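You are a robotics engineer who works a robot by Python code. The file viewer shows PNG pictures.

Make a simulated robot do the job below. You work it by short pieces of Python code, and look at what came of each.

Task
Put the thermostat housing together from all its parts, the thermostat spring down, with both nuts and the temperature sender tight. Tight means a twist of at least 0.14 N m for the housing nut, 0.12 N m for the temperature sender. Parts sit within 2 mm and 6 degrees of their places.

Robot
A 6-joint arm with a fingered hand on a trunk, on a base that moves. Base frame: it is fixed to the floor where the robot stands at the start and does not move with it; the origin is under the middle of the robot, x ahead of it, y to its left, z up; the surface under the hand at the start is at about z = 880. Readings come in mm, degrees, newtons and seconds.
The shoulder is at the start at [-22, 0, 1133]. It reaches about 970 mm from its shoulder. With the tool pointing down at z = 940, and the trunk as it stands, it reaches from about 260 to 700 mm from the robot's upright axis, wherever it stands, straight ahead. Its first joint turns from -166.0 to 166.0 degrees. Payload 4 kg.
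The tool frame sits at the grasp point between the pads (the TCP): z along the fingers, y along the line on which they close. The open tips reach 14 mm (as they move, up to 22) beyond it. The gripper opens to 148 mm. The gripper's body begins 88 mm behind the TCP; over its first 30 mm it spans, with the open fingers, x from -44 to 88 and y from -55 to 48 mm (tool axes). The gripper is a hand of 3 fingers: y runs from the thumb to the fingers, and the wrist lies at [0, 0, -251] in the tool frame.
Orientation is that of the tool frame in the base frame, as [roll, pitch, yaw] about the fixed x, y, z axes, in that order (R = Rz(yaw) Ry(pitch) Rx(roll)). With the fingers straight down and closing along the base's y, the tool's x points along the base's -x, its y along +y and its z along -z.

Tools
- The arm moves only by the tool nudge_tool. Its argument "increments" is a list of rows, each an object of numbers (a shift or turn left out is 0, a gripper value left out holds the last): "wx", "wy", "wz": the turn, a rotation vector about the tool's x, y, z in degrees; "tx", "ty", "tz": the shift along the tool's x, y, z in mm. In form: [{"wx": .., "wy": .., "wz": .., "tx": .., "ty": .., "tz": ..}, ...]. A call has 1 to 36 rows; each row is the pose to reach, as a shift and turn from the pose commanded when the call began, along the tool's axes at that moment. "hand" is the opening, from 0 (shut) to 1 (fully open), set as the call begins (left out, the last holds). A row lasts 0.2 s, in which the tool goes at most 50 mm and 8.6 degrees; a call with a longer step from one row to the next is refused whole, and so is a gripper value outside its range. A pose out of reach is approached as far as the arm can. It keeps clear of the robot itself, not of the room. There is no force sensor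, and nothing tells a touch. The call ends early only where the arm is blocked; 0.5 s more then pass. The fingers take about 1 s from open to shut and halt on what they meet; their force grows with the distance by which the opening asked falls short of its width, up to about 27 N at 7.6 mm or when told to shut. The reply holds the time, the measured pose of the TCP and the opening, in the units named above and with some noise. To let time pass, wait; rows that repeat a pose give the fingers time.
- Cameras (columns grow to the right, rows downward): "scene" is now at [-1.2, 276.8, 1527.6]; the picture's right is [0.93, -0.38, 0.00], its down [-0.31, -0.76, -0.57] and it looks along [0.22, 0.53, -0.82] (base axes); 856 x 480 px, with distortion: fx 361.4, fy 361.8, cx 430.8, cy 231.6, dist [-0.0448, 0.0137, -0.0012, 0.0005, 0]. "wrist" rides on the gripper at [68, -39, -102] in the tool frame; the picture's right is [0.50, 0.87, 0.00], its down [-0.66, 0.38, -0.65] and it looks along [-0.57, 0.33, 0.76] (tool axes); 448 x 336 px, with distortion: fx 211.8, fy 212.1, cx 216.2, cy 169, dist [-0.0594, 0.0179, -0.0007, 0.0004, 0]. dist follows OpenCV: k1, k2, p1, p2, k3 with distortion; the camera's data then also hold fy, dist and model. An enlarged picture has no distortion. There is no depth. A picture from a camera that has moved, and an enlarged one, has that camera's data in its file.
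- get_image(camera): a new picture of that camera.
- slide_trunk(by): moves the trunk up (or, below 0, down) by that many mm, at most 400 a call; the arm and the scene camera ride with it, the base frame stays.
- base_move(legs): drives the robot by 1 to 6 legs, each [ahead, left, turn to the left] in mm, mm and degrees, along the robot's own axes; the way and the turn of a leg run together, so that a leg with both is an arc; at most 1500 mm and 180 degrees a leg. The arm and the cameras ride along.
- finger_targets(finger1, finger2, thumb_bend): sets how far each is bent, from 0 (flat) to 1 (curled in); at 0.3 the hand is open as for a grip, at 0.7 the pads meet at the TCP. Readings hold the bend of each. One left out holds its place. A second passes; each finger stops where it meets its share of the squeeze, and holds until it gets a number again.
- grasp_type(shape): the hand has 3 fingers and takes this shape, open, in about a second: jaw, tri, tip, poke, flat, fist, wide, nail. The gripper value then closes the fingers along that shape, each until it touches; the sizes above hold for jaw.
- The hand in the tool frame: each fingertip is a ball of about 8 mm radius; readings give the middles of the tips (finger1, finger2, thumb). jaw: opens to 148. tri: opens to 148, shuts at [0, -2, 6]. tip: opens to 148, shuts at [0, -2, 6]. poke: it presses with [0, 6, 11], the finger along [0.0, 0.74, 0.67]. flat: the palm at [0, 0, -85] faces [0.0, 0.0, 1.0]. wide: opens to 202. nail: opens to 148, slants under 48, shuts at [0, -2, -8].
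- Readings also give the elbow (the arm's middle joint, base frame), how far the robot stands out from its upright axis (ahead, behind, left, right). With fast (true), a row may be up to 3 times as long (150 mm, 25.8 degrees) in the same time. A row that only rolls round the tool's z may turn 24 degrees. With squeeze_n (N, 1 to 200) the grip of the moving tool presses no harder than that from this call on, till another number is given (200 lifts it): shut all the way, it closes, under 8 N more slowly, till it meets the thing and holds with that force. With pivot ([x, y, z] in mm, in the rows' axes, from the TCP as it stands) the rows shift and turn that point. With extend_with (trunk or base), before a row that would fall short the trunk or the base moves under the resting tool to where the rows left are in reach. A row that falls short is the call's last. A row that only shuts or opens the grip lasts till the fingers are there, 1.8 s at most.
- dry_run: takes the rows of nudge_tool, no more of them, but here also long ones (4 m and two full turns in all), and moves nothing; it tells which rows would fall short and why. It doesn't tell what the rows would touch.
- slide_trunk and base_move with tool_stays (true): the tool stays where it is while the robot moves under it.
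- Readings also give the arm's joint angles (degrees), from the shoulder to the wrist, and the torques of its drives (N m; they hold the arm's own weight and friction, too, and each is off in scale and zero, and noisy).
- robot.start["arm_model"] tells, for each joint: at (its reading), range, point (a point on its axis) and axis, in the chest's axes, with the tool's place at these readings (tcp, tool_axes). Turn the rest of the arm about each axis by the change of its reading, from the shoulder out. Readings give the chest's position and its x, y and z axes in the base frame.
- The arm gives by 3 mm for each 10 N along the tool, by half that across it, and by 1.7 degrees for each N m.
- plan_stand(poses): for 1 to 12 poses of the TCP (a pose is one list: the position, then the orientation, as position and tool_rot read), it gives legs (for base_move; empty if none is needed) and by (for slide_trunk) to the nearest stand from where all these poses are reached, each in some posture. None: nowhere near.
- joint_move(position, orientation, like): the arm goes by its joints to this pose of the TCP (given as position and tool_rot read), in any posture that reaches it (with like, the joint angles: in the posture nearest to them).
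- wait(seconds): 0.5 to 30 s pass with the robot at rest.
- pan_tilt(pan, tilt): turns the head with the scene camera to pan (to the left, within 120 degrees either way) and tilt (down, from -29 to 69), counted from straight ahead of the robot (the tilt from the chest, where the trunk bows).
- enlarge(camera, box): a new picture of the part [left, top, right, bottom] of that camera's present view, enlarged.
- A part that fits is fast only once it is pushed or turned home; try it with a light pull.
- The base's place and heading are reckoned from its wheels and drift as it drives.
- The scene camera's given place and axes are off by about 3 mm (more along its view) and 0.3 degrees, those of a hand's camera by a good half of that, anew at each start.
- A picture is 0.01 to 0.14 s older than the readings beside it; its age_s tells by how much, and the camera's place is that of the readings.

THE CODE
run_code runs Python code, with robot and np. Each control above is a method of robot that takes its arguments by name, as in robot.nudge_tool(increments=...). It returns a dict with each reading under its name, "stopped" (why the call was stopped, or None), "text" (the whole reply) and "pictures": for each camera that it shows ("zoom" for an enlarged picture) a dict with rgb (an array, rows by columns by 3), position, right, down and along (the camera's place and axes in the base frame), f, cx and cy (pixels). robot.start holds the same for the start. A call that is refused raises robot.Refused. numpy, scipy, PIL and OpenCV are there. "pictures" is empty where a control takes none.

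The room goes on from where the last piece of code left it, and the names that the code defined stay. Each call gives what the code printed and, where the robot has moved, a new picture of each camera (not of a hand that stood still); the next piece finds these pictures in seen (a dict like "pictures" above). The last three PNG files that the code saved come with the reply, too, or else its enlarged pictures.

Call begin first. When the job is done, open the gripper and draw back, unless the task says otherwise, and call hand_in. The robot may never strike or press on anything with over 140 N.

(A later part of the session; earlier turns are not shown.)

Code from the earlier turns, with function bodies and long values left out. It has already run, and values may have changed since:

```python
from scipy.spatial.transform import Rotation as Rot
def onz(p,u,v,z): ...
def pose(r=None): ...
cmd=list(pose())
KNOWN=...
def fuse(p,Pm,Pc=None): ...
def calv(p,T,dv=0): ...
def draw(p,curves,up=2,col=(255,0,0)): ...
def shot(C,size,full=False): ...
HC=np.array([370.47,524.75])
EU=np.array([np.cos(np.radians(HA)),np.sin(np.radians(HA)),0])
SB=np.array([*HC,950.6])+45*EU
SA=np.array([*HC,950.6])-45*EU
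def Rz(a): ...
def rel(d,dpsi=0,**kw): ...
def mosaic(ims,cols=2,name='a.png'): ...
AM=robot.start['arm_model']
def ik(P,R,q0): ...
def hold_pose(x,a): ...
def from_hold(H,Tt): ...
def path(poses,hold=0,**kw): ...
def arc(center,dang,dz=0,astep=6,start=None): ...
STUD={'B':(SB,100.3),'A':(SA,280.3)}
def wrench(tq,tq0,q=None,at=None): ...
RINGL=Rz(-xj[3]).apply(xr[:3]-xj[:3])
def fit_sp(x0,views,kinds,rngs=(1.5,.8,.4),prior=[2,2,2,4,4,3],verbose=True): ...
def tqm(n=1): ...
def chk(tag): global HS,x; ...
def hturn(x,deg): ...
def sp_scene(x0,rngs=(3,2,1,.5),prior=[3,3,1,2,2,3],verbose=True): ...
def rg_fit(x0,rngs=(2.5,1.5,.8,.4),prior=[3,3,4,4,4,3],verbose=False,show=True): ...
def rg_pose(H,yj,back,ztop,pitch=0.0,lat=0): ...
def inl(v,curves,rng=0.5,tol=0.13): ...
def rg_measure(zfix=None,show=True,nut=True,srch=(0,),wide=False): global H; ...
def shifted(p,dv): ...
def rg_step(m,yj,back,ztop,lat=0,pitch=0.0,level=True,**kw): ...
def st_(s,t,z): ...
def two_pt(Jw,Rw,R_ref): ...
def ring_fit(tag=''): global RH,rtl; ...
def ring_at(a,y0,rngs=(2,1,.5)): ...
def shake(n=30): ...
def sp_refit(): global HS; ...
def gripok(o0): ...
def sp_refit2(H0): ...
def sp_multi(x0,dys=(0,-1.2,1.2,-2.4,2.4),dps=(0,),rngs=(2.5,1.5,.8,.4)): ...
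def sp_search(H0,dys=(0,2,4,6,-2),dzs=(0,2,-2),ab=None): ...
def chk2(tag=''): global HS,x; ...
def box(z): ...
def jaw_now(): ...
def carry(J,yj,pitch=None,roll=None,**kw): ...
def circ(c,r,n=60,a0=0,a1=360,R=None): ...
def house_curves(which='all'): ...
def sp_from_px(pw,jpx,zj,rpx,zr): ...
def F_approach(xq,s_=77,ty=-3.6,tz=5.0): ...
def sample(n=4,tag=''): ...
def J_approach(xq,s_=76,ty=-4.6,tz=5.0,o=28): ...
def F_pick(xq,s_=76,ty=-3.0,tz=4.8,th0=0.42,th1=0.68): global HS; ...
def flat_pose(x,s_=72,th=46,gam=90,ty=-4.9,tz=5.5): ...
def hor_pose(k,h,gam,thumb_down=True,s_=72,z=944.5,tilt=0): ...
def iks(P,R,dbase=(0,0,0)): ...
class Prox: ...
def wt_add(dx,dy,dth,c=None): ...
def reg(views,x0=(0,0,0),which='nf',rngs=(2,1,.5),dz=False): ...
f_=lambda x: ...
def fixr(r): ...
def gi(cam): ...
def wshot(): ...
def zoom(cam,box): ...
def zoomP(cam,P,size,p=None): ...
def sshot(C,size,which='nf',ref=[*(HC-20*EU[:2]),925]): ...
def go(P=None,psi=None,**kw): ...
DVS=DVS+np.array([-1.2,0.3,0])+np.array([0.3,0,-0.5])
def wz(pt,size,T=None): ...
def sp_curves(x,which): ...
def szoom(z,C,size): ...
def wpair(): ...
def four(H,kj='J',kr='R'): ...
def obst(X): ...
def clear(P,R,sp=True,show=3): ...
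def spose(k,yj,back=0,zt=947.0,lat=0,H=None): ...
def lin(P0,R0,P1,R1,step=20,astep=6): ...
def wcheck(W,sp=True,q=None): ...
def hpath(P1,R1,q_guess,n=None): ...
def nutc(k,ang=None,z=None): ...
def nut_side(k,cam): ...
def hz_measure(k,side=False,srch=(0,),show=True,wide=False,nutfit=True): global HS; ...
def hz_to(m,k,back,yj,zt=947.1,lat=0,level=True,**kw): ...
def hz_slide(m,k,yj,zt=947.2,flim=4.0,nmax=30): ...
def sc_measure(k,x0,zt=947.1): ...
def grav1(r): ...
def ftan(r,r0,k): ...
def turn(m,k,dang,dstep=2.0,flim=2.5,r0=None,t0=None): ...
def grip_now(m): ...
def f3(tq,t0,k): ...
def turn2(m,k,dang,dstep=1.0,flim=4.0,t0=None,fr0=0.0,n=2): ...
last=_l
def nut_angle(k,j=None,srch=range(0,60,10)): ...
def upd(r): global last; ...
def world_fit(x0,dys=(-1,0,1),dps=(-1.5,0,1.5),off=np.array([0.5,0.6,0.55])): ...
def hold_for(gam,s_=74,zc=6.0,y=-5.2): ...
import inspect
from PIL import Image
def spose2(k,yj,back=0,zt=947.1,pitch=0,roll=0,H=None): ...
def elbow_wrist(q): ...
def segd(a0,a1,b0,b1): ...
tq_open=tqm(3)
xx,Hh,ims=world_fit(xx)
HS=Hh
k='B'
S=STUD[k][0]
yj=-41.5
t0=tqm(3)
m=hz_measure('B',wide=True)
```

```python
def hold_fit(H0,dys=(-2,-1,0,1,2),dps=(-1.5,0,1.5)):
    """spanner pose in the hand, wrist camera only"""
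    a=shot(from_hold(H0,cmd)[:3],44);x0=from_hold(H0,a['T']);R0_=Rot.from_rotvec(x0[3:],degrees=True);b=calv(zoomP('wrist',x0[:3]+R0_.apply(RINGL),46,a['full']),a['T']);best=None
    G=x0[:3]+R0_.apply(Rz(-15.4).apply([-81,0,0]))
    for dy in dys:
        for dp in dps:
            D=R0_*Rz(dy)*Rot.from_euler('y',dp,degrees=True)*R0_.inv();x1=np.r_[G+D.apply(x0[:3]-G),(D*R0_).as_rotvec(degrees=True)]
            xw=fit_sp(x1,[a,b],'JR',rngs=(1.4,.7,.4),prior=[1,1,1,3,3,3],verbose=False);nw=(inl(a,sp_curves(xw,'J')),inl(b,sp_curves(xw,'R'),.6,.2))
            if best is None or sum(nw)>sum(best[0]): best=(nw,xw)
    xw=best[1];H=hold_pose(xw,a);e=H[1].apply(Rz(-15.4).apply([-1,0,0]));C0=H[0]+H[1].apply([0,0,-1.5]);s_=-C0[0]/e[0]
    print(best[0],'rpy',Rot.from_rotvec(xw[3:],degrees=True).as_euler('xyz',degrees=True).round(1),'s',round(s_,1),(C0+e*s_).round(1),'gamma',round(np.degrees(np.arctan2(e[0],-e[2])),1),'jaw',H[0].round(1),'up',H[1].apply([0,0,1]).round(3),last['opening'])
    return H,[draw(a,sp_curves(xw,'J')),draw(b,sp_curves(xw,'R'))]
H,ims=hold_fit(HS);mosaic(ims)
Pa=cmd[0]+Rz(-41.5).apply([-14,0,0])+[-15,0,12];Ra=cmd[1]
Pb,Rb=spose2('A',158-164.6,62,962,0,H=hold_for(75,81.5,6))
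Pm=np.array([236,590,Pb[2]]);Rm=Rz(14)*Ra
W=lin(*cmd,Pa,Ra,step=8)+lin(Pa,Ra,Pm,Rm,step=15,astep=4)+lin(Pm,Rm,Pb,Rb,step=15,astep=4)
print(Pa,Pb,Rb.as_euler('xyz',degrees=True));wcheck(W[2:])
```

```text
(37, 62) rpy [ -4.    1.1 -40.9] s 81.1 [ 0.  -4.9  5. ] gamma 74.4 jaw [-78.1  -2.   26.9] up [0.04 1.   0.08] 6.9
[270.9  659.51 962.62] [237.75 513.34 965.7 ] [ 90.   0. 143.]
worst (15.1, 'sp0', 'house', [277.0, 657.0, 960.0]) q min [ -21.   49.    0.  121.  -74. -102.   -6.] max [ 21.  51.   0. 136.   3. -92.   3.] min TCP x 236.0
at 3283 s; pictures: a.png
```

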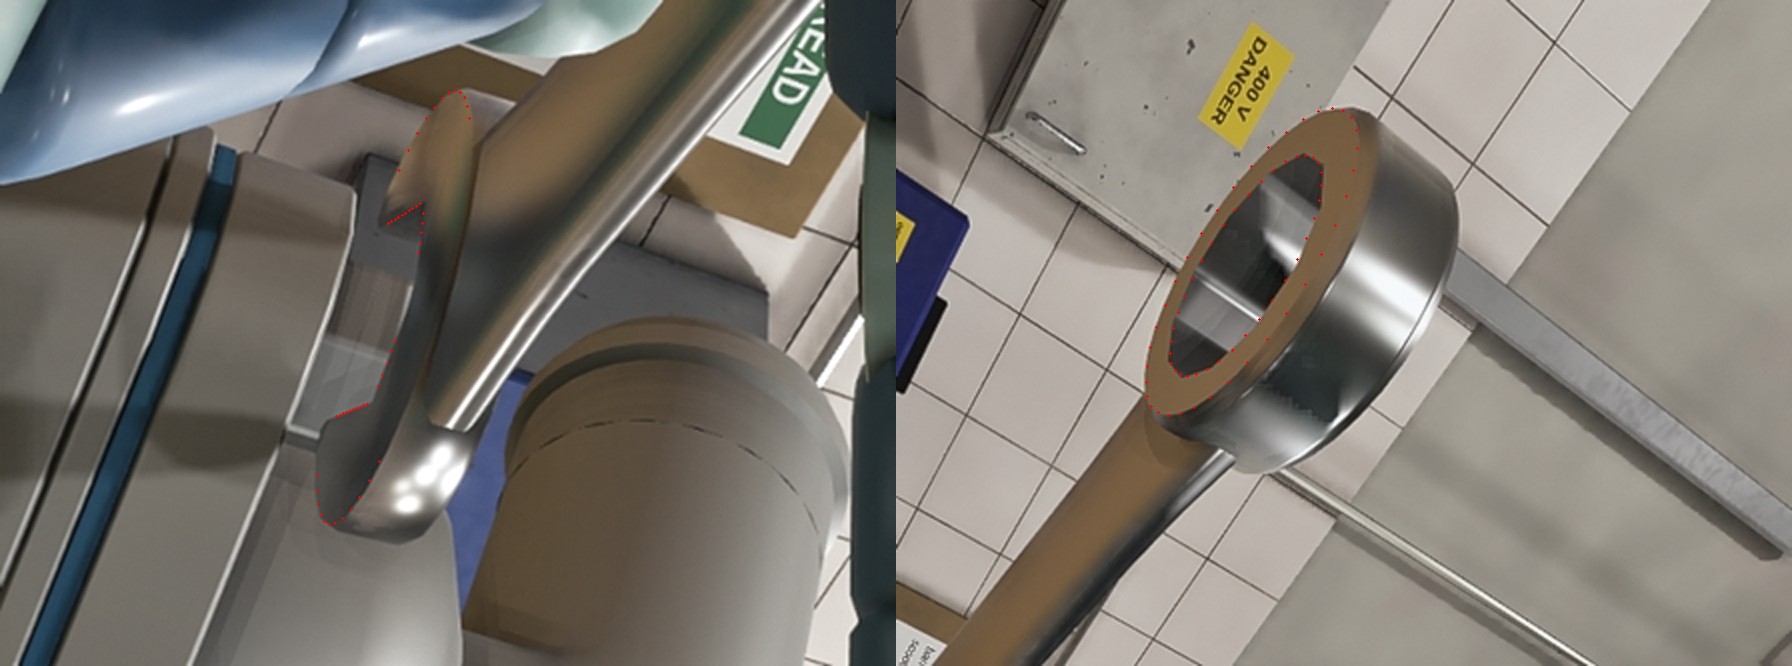

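```python
HS=H
Pb=np.array([252,515,966.]);Rb=Rot.from_euler('xyz',[90,0,138],degrees=True)
W=lin(*cmd,Pa,Ra,step=8)+lin(Pa,Ra,Pm,Rm,step=12,astep=3)+lin(Pm,Rm,Pb,Rb,step=12,astep=3)
c,q=wcheck(W[2:]);assert c>10
path(W,hold=2);print(last['joint angles'],last['opening'],last['fingertips'])
for d in ([0,-100],[0,-200],[0,-300],[50,-300],[100,-300]):
    q,cst=ik(Pb-np.r_[d,0],Rb,q);print(d,q.round(),cst<1e-4)
H,ims=hold_fit(HS);HS=H
for pit in (6,9,12):
    row=[]
    for h in (160,170,200,205,210,215,220,225,230):
        P_,R_=spose2('A',h-164.6,0,947.6,pit);c=clear(P_,R_,2,1)[0];row.append('%d:%s %s/%s'%(h,c[0],c[1],c[2]))
    print(pit,' | '.join(row))
```

```text
worst (12.8, 'sp0', 'dome', [247.0, 536.0, 966.0]) q min [ -21.   49.    0.  123.  -67. -102.   -6.] max [ 19.  51.   0. 136.   3. -92.   2.] min TCP x 236.0
[19.3, 49.5, 0.0, 122.7, -66.9, -91.8, 2.0] 6.9 [[4.5, -1.0, 4.3], [-3.4, -0.6, 2.7], [0.1, -8.6, 3.0]]
[0, -100] [  5.  49.   0. 126. -52. -92.  -2.] True
[0, -200] [-11.  49.   0. 125. -37. -90.  -2.] True
[0, -300] [-25.  50.   0. 120. -23. -86.  -1.] True
[50, -300] [-28.  50.   0. 127. -20. -92.  -4.] True
[100, -300] [-32.  50.   0. 134. -16. -99.  -6.] True
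(45, 66) rpy [ -5.2   0.2 -11. ] s 81.1 [ 0.  -4.9  5. ] gamma 74.4 jaw [-78.1  -1.7  26.9] up [0.04 1.   0.08] 6.9
6 160:3.5 sp35/house | 170:7.4 sp35/house | 200:7.1 box/rack | 205:-5.3 wrist/rack | 210:-18.3 wrist/rack | 215:-19.8 wrist/rack | 220:-15.2 box/rack | 225:-2.7 box/rack | 230:7.3 body/rack
9 160:4.8 sp35/house | 170:8.4 sp35/house | 200:15.2 box/rack | 205:2.7 wrist/rack | 210:-7.7 wrist/rack | 215:-8.9 box/rack | 220:-6.0 box/rack | 225:4.7 box/rack | 230:14.3 body/rack
12 160:4.9 sp35/dome | 170:9.4 sp35/house | 200:15.9 sp35/house | 205:10.4 box/rack | 210:2.3 box/rack | 215:0.8 box/rack | 220:3.5 box/rack | 225:12.9 box/rack | 230:15.9 sp35/house
at 3287 s; pictures: scene, wrist, 6710_zoom.png, 6711_zoom.png
```

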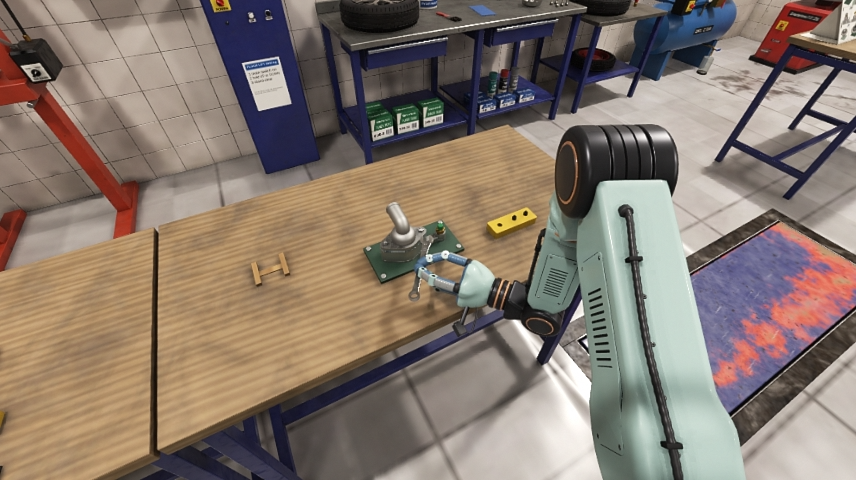

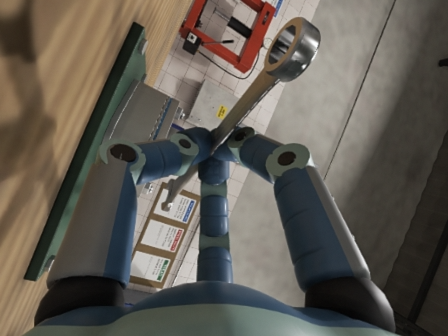

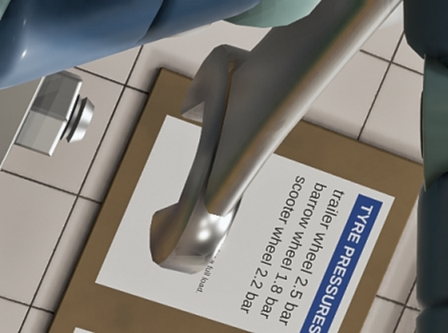

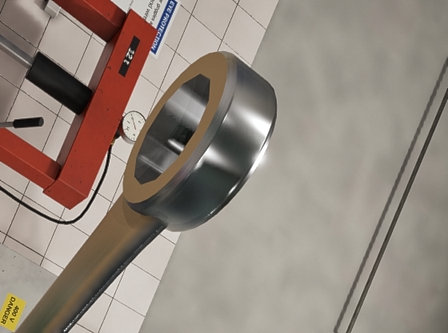

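```python
P_,R_=pose();Wp=P_+R_.apply([0,0,-251]);p=gi('scene');z=zoomP('scene',Wp+R_.apply([0,0,50]),260,p);Image.fromarray(z['rgb']).resize((1712,960)).save('/tmp/a.png')
z2=zoomP('scene',[380,240,900],200,p);Image.fromarray(z2['rgb']).save('/tmp/b.png');print(Wp,elbow_wrist(last['joint angles']))
```

```text
[ 85.34 328.27 965.12] [array([  47.15,  355.93, 1311.03]), array([ 84.7 , 328.19, 966.52])]
at 3287 s; pictures: a.png, b.png
```

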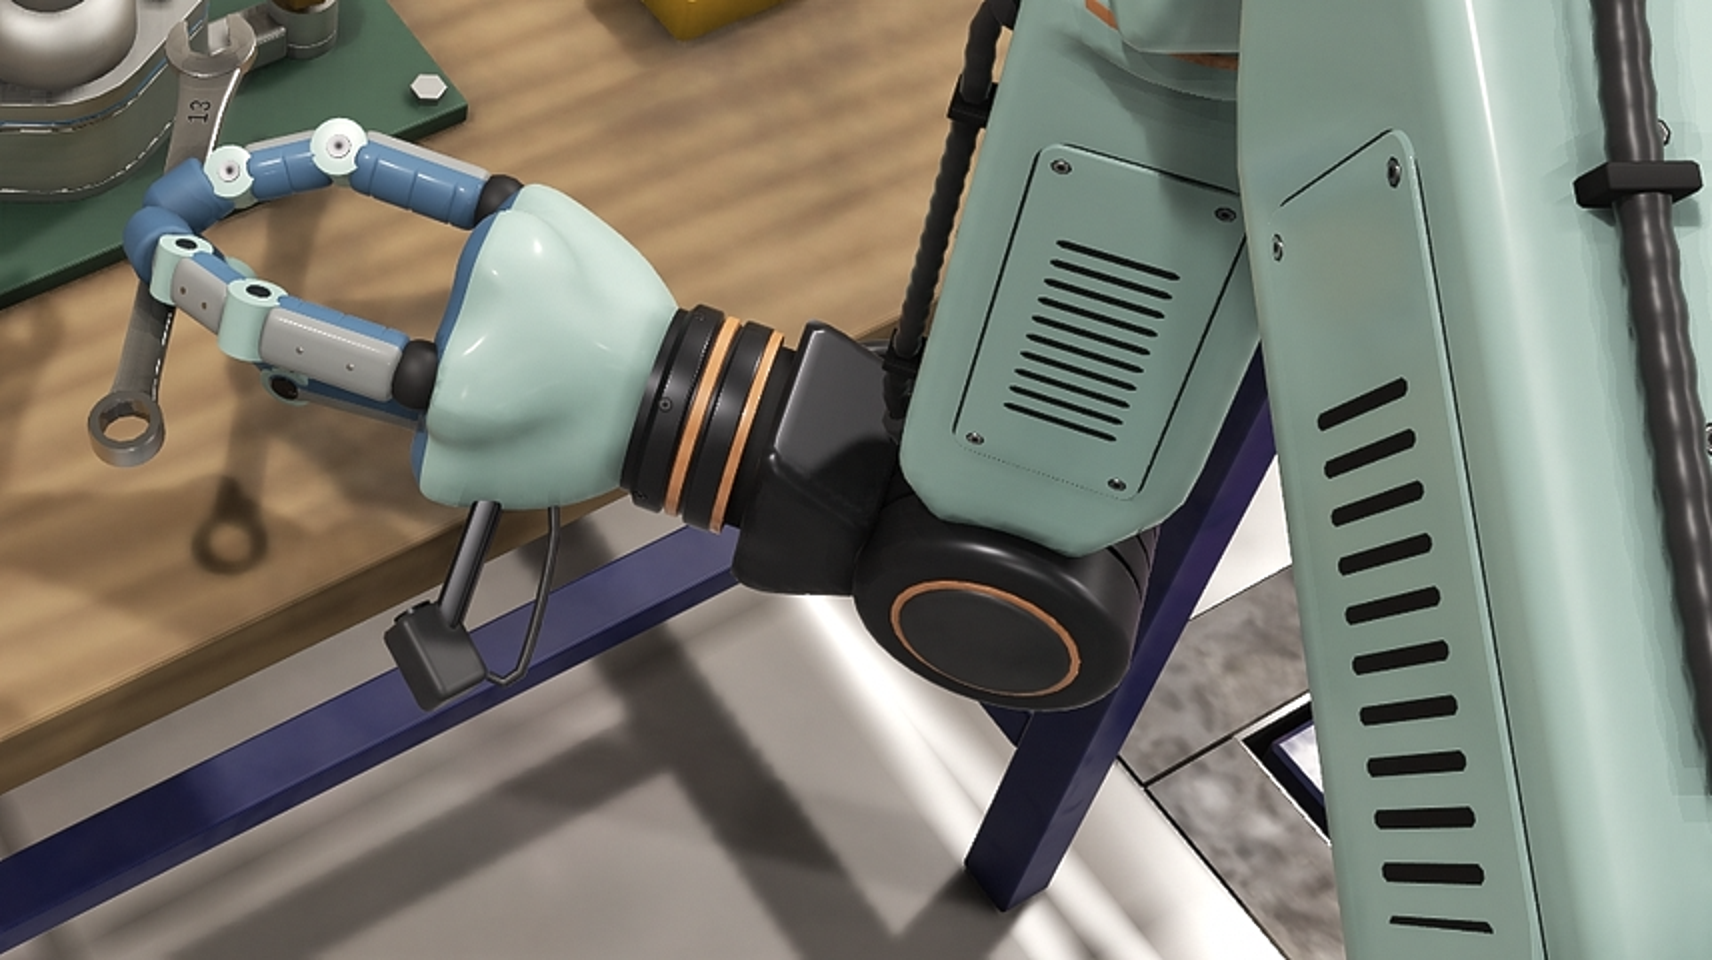

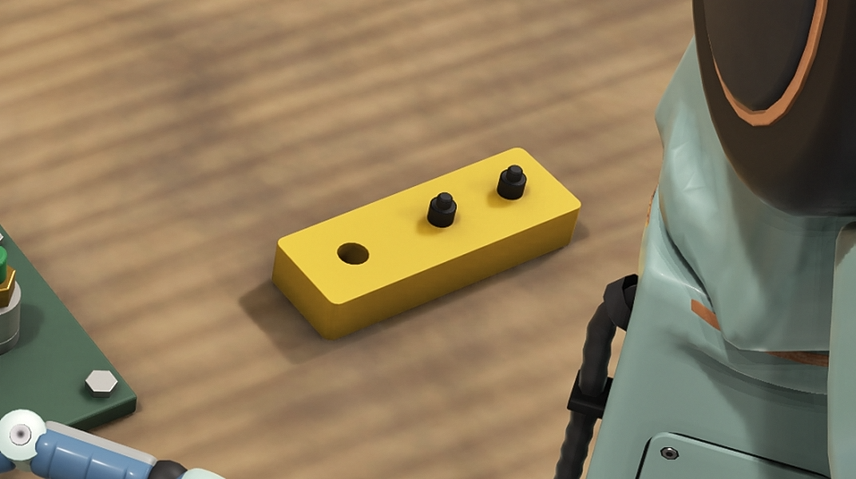

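```python
def ax6(q):
    a=np.array(AM['axis'][5],float)
    for i in (4,3,1,0):
        a=Rot.from_rotvec(np.array(AM['axis'][i])/np.linalg.norm(AM['axis'][i])*(q[i]-AM['at'][i]),degrees=True).apply(a)
    return Rot.from_matrix(np.array(last['chest axes']).T).apply(a)
def wrist_pts(P,R,q):
    a=ax6(q);z=R.apply([0,0,1]);b=np.cross(z,a);Wp=P-251*z;t=np.linspace(0,2*np.pi,24,endpoint=False)[:,None]
    cyl=np.vstack([Wp+a*l+39*(np.cos(t)*z+np.sin(t)*b) for l in (-47,-24,0,24,47)])
    bx=np.array([Wp+z*l+a*u+b*v for l in (30,50,70) for u,v in [(-37,v) for v in (-37,0,37)]+[(37,v) for v in (-37,0,37)]+[(0,-37),(0,37)]])
    fl=np.vstack([Wp+z*l+32*(np.cos(t)*a+np.sin(t)*b) for l in (75,105)])
    return cyl,bx,fl
cyl,bx,fl=wrist_pts(P_,R_,last['joint angles'])
Image.fromarray(draw(z,[cyl,bx,fl],up=2)).save('/tmp/a.png')
from_px=lambda u,v,zz:onz(z2,(u,v),zz)
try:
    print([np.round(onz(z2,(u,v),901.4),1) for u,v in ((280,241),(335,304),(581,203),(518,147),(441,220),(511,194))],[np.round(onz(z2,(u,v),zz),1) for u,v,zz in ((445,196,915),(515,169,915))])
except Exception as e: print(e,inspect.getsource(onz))
def rackd(Xs): return min(min(obst(X)['rack'],obst(X)['bench']) for X in Xs)
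for d in ([100,-300],[140,-300]):
  for pit in (6,9,12):
    row=[];q=np.array([-20,47,0,125,-25,-85,5.])
    for h in (160,170,200,205,210,215,220,225,230):
        Pq,Rq=spose2('A',h-164.6,0,947.6,pit);q,cst=ik(Pq-np.r_[d,0],Rq,q);c=[round(rackd(x_)) for x_ in wrist_pts(Pq,Rq,q)];row.append('%d:%s'%(h,c))
        if h in (160,230): row.append(str(q.round().astype(int).tolist()))
    print(d,pit,' '.join(row))
```

```text
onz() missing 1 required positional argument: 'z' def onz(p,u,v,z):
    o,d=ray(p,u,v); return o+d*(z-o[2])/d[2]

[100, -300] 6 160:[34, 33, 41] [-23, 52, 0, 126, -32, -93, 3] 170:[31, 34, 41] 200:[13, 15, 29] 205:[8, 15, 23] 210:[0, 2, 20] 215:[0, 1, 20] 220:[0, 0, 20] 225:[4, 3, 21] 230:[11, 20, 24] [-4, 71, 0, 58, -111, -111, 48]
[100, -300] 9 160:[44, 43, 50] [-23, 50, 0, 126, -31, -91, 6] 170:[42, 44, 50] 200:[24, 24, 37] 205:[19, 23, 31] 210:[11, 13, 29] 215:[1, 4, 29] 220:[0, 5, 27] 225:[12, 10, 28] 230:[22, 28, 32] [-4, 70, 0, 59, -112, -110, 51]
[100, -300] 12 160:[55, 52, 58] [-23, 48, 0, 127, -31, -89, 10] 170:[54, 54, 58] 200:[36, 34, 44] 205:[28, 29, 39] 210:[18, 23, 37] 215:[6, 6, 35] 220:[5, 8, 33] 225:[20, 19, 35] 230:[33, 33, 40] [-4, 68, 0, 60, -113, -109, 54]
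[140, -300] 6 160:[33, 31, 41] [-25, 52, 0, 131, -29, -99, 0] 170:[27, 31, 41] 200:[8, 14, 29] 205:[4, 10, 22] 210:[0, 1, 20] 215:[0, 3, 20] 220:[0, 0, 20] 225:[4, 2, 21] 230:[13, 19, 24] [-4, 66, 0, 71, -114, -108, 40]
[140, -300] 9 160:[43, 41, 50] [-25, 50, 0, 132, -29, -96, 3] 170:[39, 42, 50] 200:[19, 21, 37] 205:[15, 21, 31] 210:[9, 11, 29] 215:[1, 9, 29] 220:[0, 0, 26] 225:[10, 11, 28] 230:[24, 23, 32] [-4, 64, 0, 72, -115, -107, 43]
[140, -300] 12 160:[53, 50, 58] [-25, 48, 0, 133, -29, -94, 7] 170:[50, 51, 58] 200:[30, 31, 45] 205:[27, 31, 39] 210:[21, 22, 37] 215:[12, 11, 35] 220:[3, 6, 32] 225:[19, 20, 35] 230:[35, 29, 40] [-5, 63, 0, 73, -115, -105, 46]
at 3287 s; pictures: a.png
```

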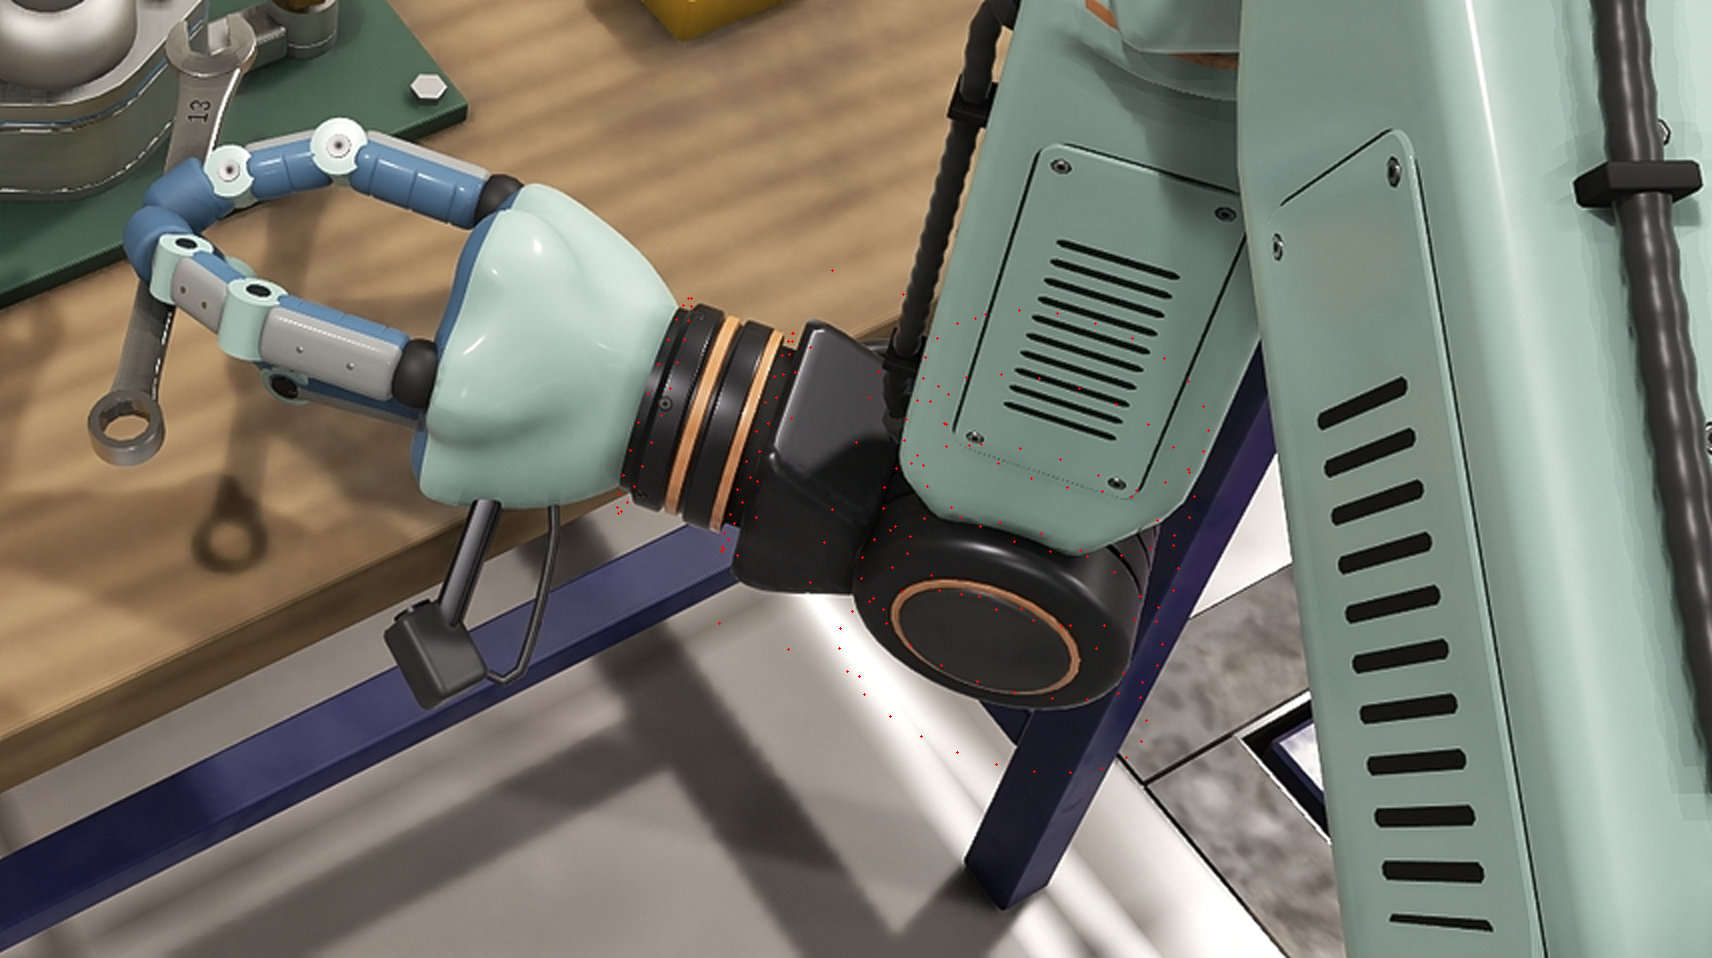

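```python
print([np.round(onz(p,u,v,0)) for u,v in ((565,347),(541,362),(772,210),(700,445),(590,372))])
print([np.round(onz(z2,u,v,901.4),1) for u,v in ((280,241),(335,304),(581,203),(518,147),(441,220),(511,194))],[np.round(onz(z2,u,v,zz),1) for u,v,zz in ((445,196,915),(515,169,915))])
upd(robot.pan_tilt(pan=-75,tilt=62));p2=gi('scene')
g=np.array([[x_,y_,0] for x_ in np.arange(-500,301,100) for y_ in np.arange(-300,301,100)])
Image.fromarray(draw(p2,[g,circ([-115,124,0],300,120)[0]],up=2)).save('/tmp/a.png')
```

```text
[array([ 365., -185.,    0.]), array([335., -43.,   0.]), array([  776., -2030.,     0.]), array([-159., -462.,    0.]), array([ 227., -226.,    0.])]
[array([396.1, 300. , 901.4]), array([355.1, 293.8, 901.4]), array([378.8, 167.8, 901.4]), array([419.5, 176. , 901.4]), array([387.3, 229.7, 901.4]), array([393. , 193.6, 901.4])] [array([387.7, 230.1, 915. ]), array([394., 194., 915.])]
at 3289 s; pictures: scene, wrist, a.png
```

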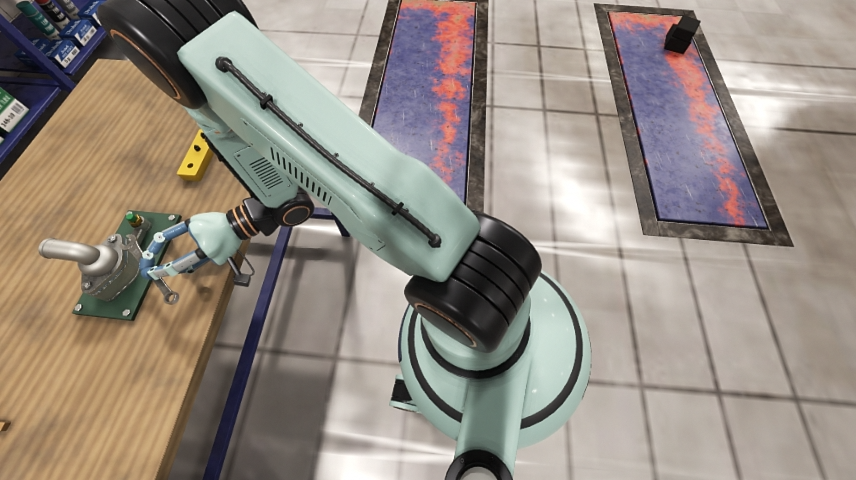

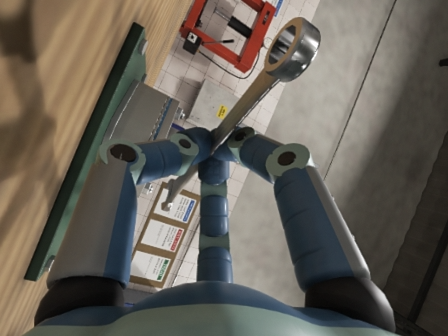

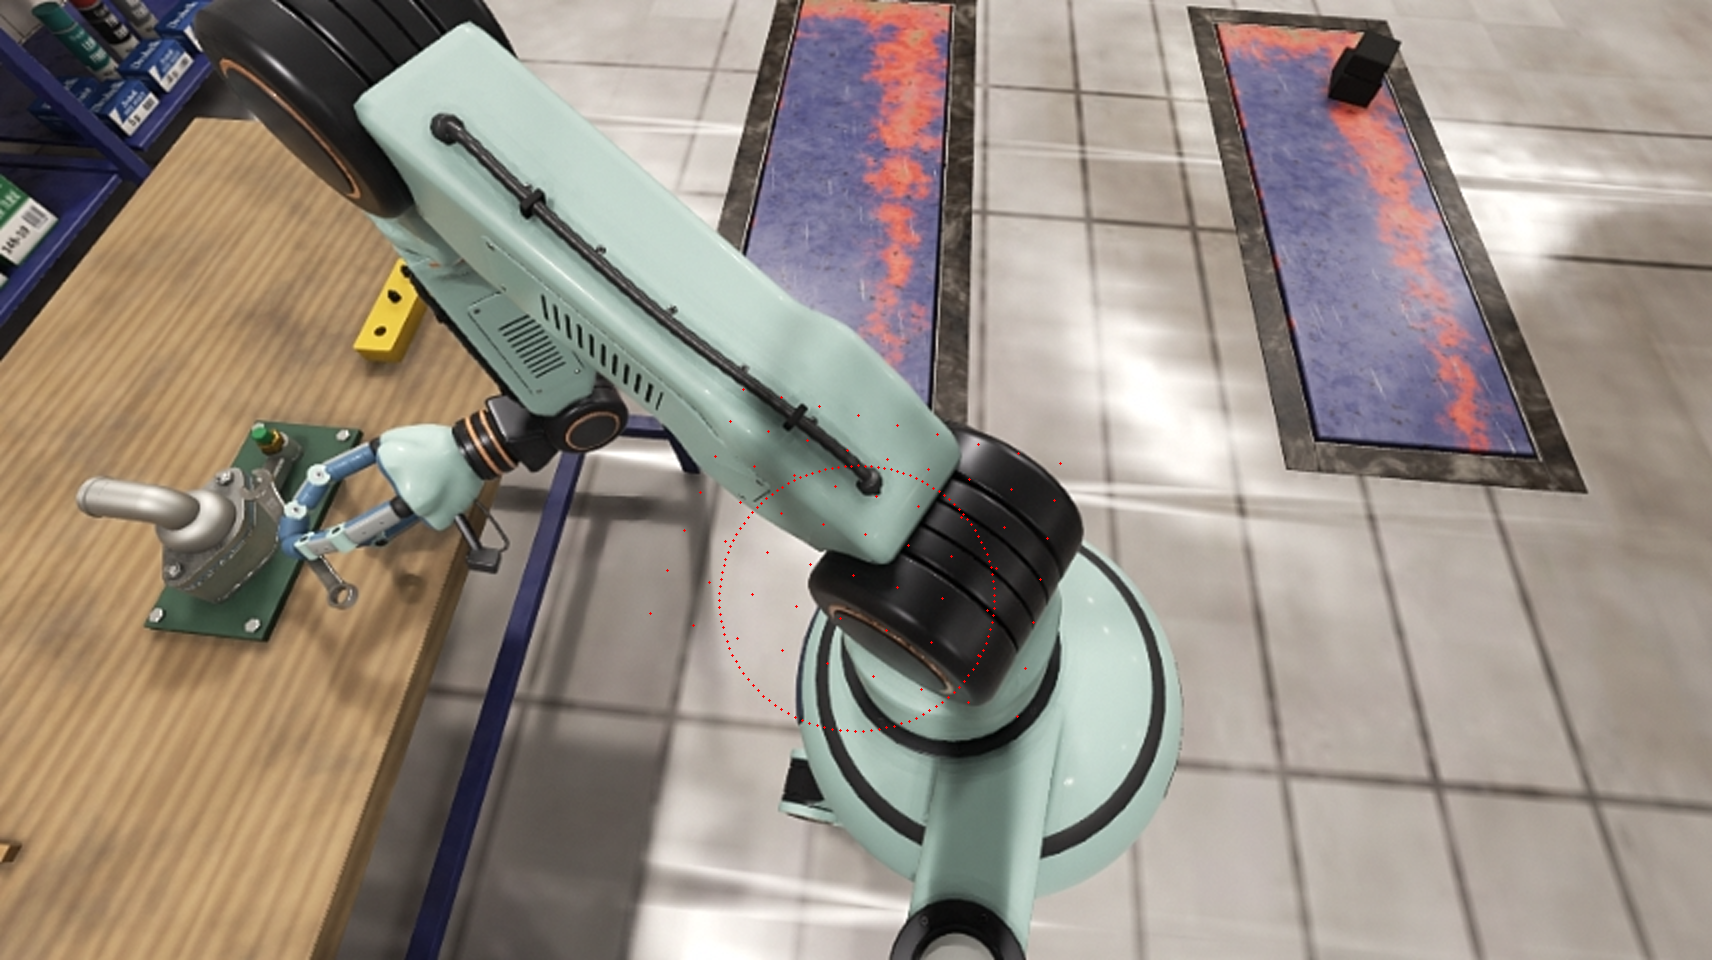

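```python
upd(robot.pan_tilt(pan=5,tilt=48))
rel([-8,-8,2],quiet=True,hold=1)
Pk=pose()[0]
for i in range(2):
    r=upd(robot.base_move(legs=[[0,-165,0]],tool_stays=True));print(r['stopped'],r['robot x, y, heading'],pose()[0]-Pk,r['tool_rot'],r['joint angles'],r['opening'],[l for l in r['text'].split('\n') if l.split(':')[0] not in KNOWN])
    if r['stopped']: break
cmd[0],cmd[1]=pose()
```

```text
None [-237.4, 297.2, 1.0] [-0.55  5.61  1.  ] [90.0, 0.0, 138.21] [-4.3, 48.3, 0.0, 128.1, -43.5, -92.3, -2.7] 6.9 []
None [-240.3, 135.9, 1.0] [-2.57 14.83 -0.4 ] [89.8, 0.1, 138.41] [-28.0, 50.0, 0.0, 119.6, -20.0, -85.1, -1.7] 6.9 []
at 3299 s; pictures: scene, wrist
```

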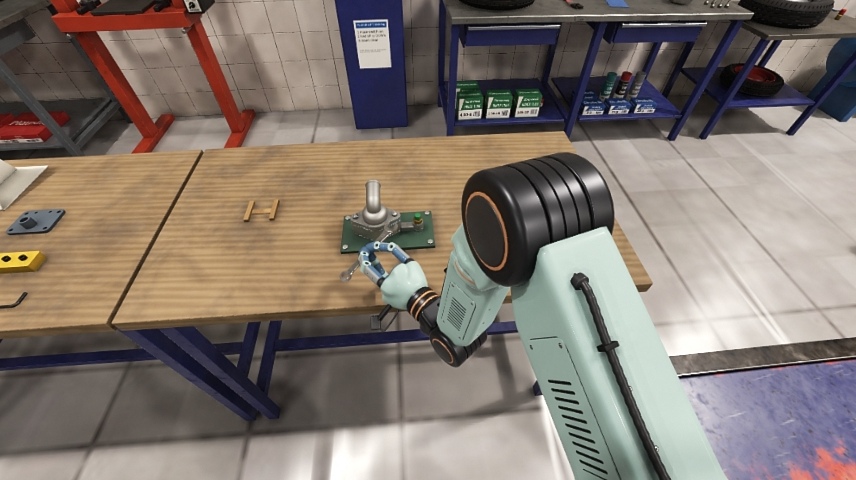

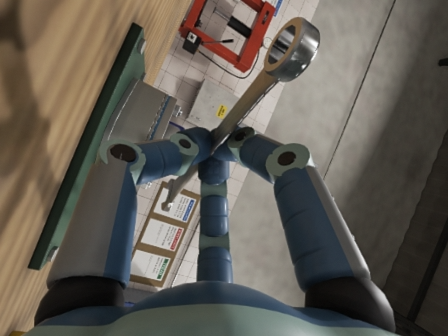

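```python
Pc=np.array([258,450,978.]);Rc=Rot.from_euler('xyz',[90,0,168],degrees=True)
W=lin(*cmd,Pc,Rc,step=12,astep=3);c,q=wcheck(W);print(ik(Pc-[120,0,0],Rc,q)[0].round());assert c>14
path(W,hold=1);Pk=pose()[0]
r=upd(robot.base_move(legs=[[120,-12,0]],tool_stays=True));print(r['stopped'],r['robot x, y, heading'],pose()[0]-Pk,r['tool_rot'],r['joint angles'],r['opening'],[l for l in r['text'].split('\n') if l.split(':')[0] not in KNOWN])
cmd[0],cmd[1]=pose()
upd(robot.pan_tilt(pan=12,tilt=50))
p=gi('scene');b=zoomP('scene',[*(HC-20*EU[:2]),925],190,p);b['position']=b['position']+DVS
Image.fromarray(draw(b,house_curves('nf'),up=2)).save('/tmp/a.png')
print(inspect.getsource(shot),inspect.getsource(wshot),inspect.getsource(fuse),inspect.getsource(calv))
```

```text
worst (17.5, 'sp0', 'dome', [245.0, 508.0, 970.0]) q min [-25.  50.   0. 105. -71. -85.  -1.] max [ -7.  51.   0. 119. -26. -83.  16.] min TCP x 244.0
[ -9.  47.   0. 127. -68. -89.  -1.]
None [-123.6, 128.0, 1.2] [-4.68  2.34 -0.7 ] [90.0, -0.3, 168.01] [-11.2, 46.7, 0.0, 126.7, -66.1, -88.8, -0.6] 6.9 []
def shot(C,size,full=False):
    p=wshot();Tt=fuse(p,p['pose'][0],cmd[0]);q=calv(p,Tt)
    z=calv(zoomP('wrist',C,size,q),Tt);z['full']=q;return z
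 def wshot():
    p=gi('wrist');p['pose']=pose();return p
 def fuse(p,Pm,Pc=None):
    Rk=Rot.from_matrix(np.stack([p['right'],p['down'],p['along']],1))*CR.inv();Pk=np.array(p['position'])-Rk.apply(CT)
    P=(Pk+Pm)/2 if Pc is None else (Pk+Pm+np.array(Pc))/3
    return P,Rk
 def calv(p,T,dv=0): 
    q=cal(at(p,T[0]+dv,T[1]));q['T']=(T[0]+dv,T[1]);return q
at 3306 s; pictures: scene, wrist, a.png
```

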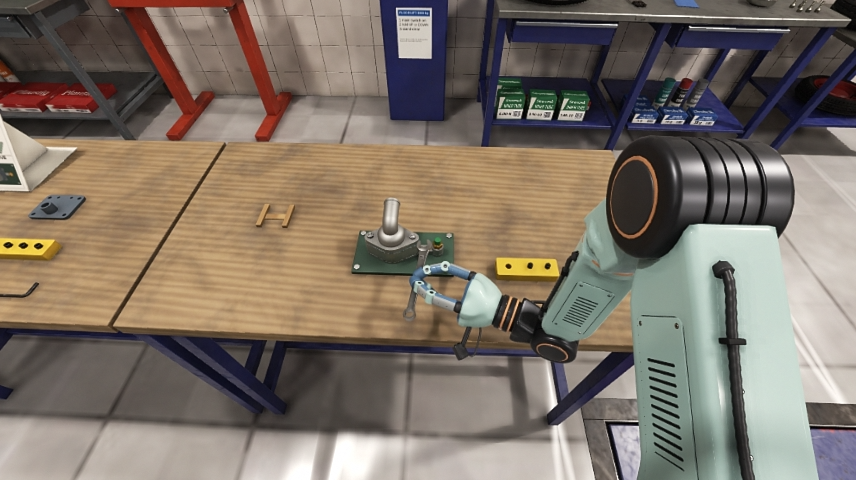

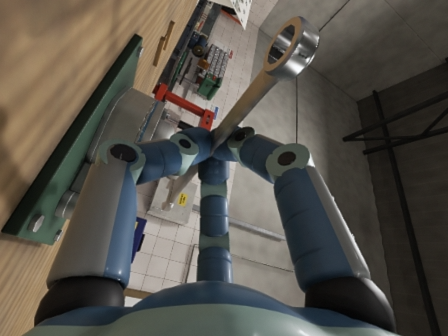

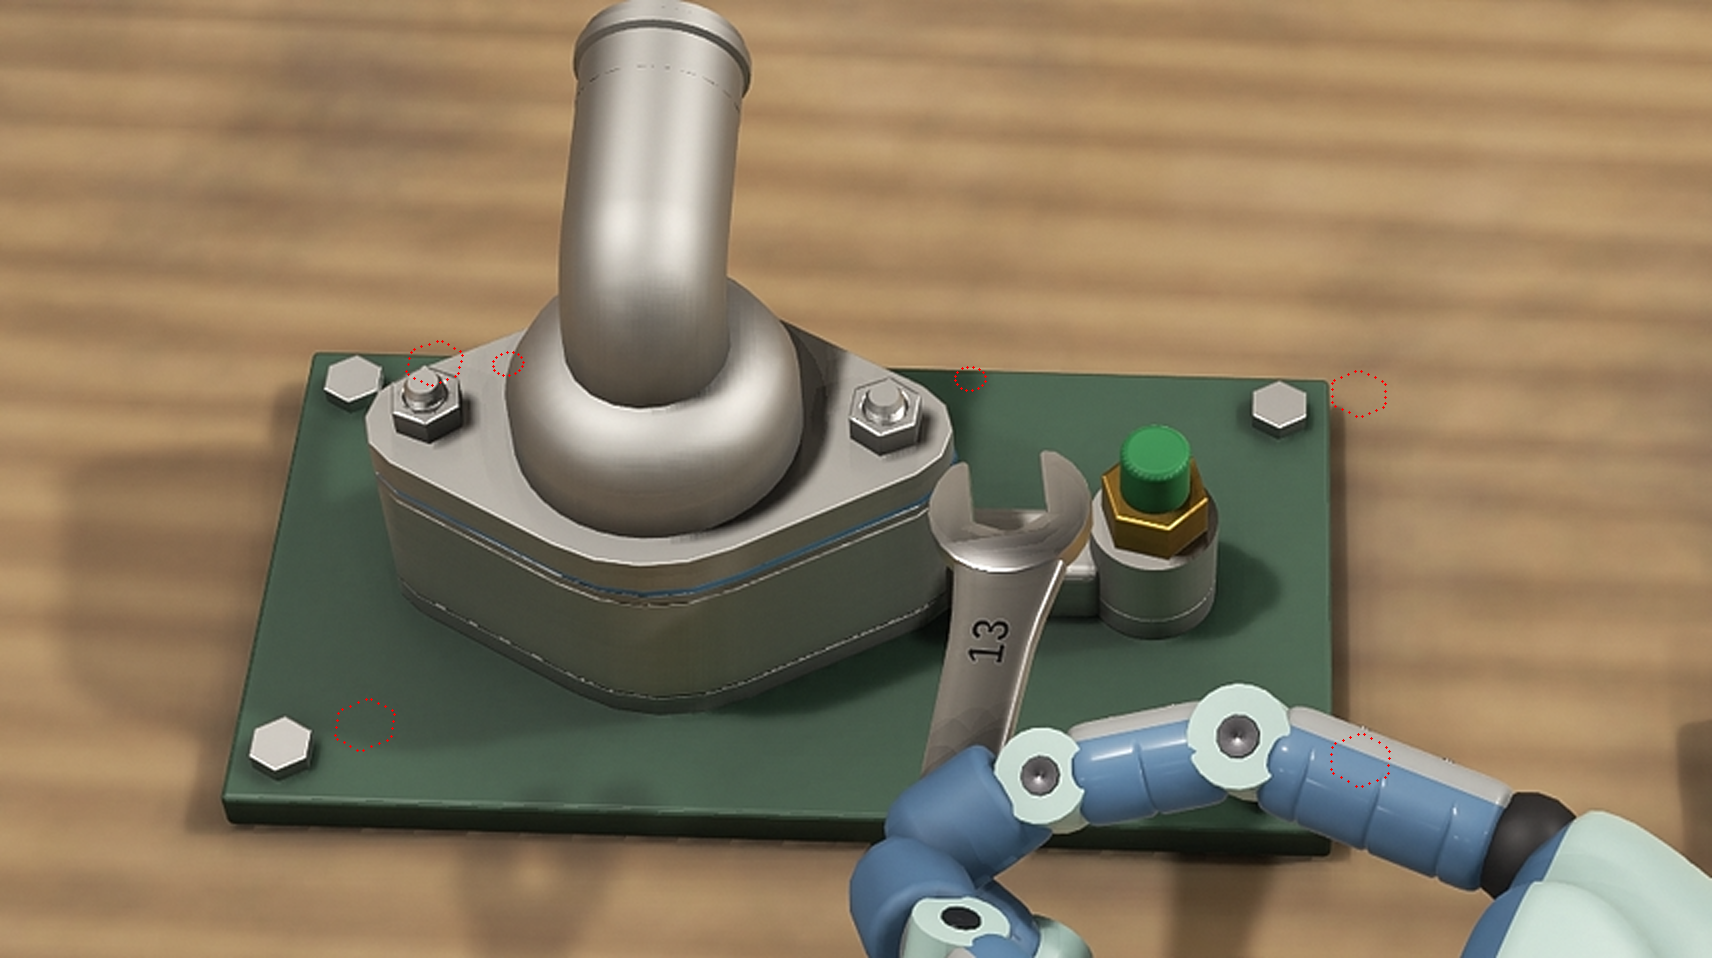

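```python
ob=[onz(b,422/2,380/2,950.6),onz(b,884/2,395/2,950.6)];d0=np.mean([ob[0]-SB[:3] if len(SB)==3 else ob[0][:2]-SB,ob[1]-SA[:3] if len(SA)==3 else ob[1][:2]-SA],0);print(ob,d0)
x_=reg([b],(d0[0],d0[1],0),rngs=(3,2,1,.5));print(x_)
wt_add(*x_[:3])
upd(robot.nudge_tool(increments=[dict(tz=0)]));print(pose()[0],cmd[0])
p=gi('scene');b=zoomP('scene',[*(HC-20*EU[:2]),925],190,p);b['position']=b['position']+DVS
print(reg([b],(0,0,0),rngs=(1,.5)))
Image.fromarray(draw(b,house_curves('nf'),up=2)).save('/tmp/a.png')
aA,imA=nut_angle('A');aB,imB=nut_angle('B');mosaic([imB,imA],name='/tmp/b.png')
```

```text
[array([354.74, 583.79, 950.6 ]), array([370.71, 495.46, 950.6 ])] [-7.74 14.88  0.  ]
fit [-7.49 15.28  0.41  0.  ] n 107 med mm 0.082
[-7.49 15.28  0.41  0.  ]
WT [ 0.   0.  -0.9] [ -3.89 -12.65   0.  ]
[257.84 437.27 979.  ] [260.15 437.54 978.6 ]
fit [ 0.28 -0.13 -0.01  0.  ] n 105 med mm 0.097
[ 0.28 -0.13 -0.01  0.  ]
nut A [(np.float64(25.7), np.float64(35.5)), (np.float64(25.6), np.float64(35.5)), (np.float64(24.7), np.float64(35.6)), (np.float64(24.7), np.float64(35.6)), (np.float64(24.7), np.float64(35.6))]
nut B [(np.float64(25.5), np.float64(48.9)), (np.float64(25.5), np.float64(48.6)), (np.float64(25.5), np.float64(48.7)), (np.float64(25.5), np.float64(48.6)), (np.float64(24.5), np.float64(48.0))]
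at 3307 s; pictures: scene, wrist, a.png, b.png
```

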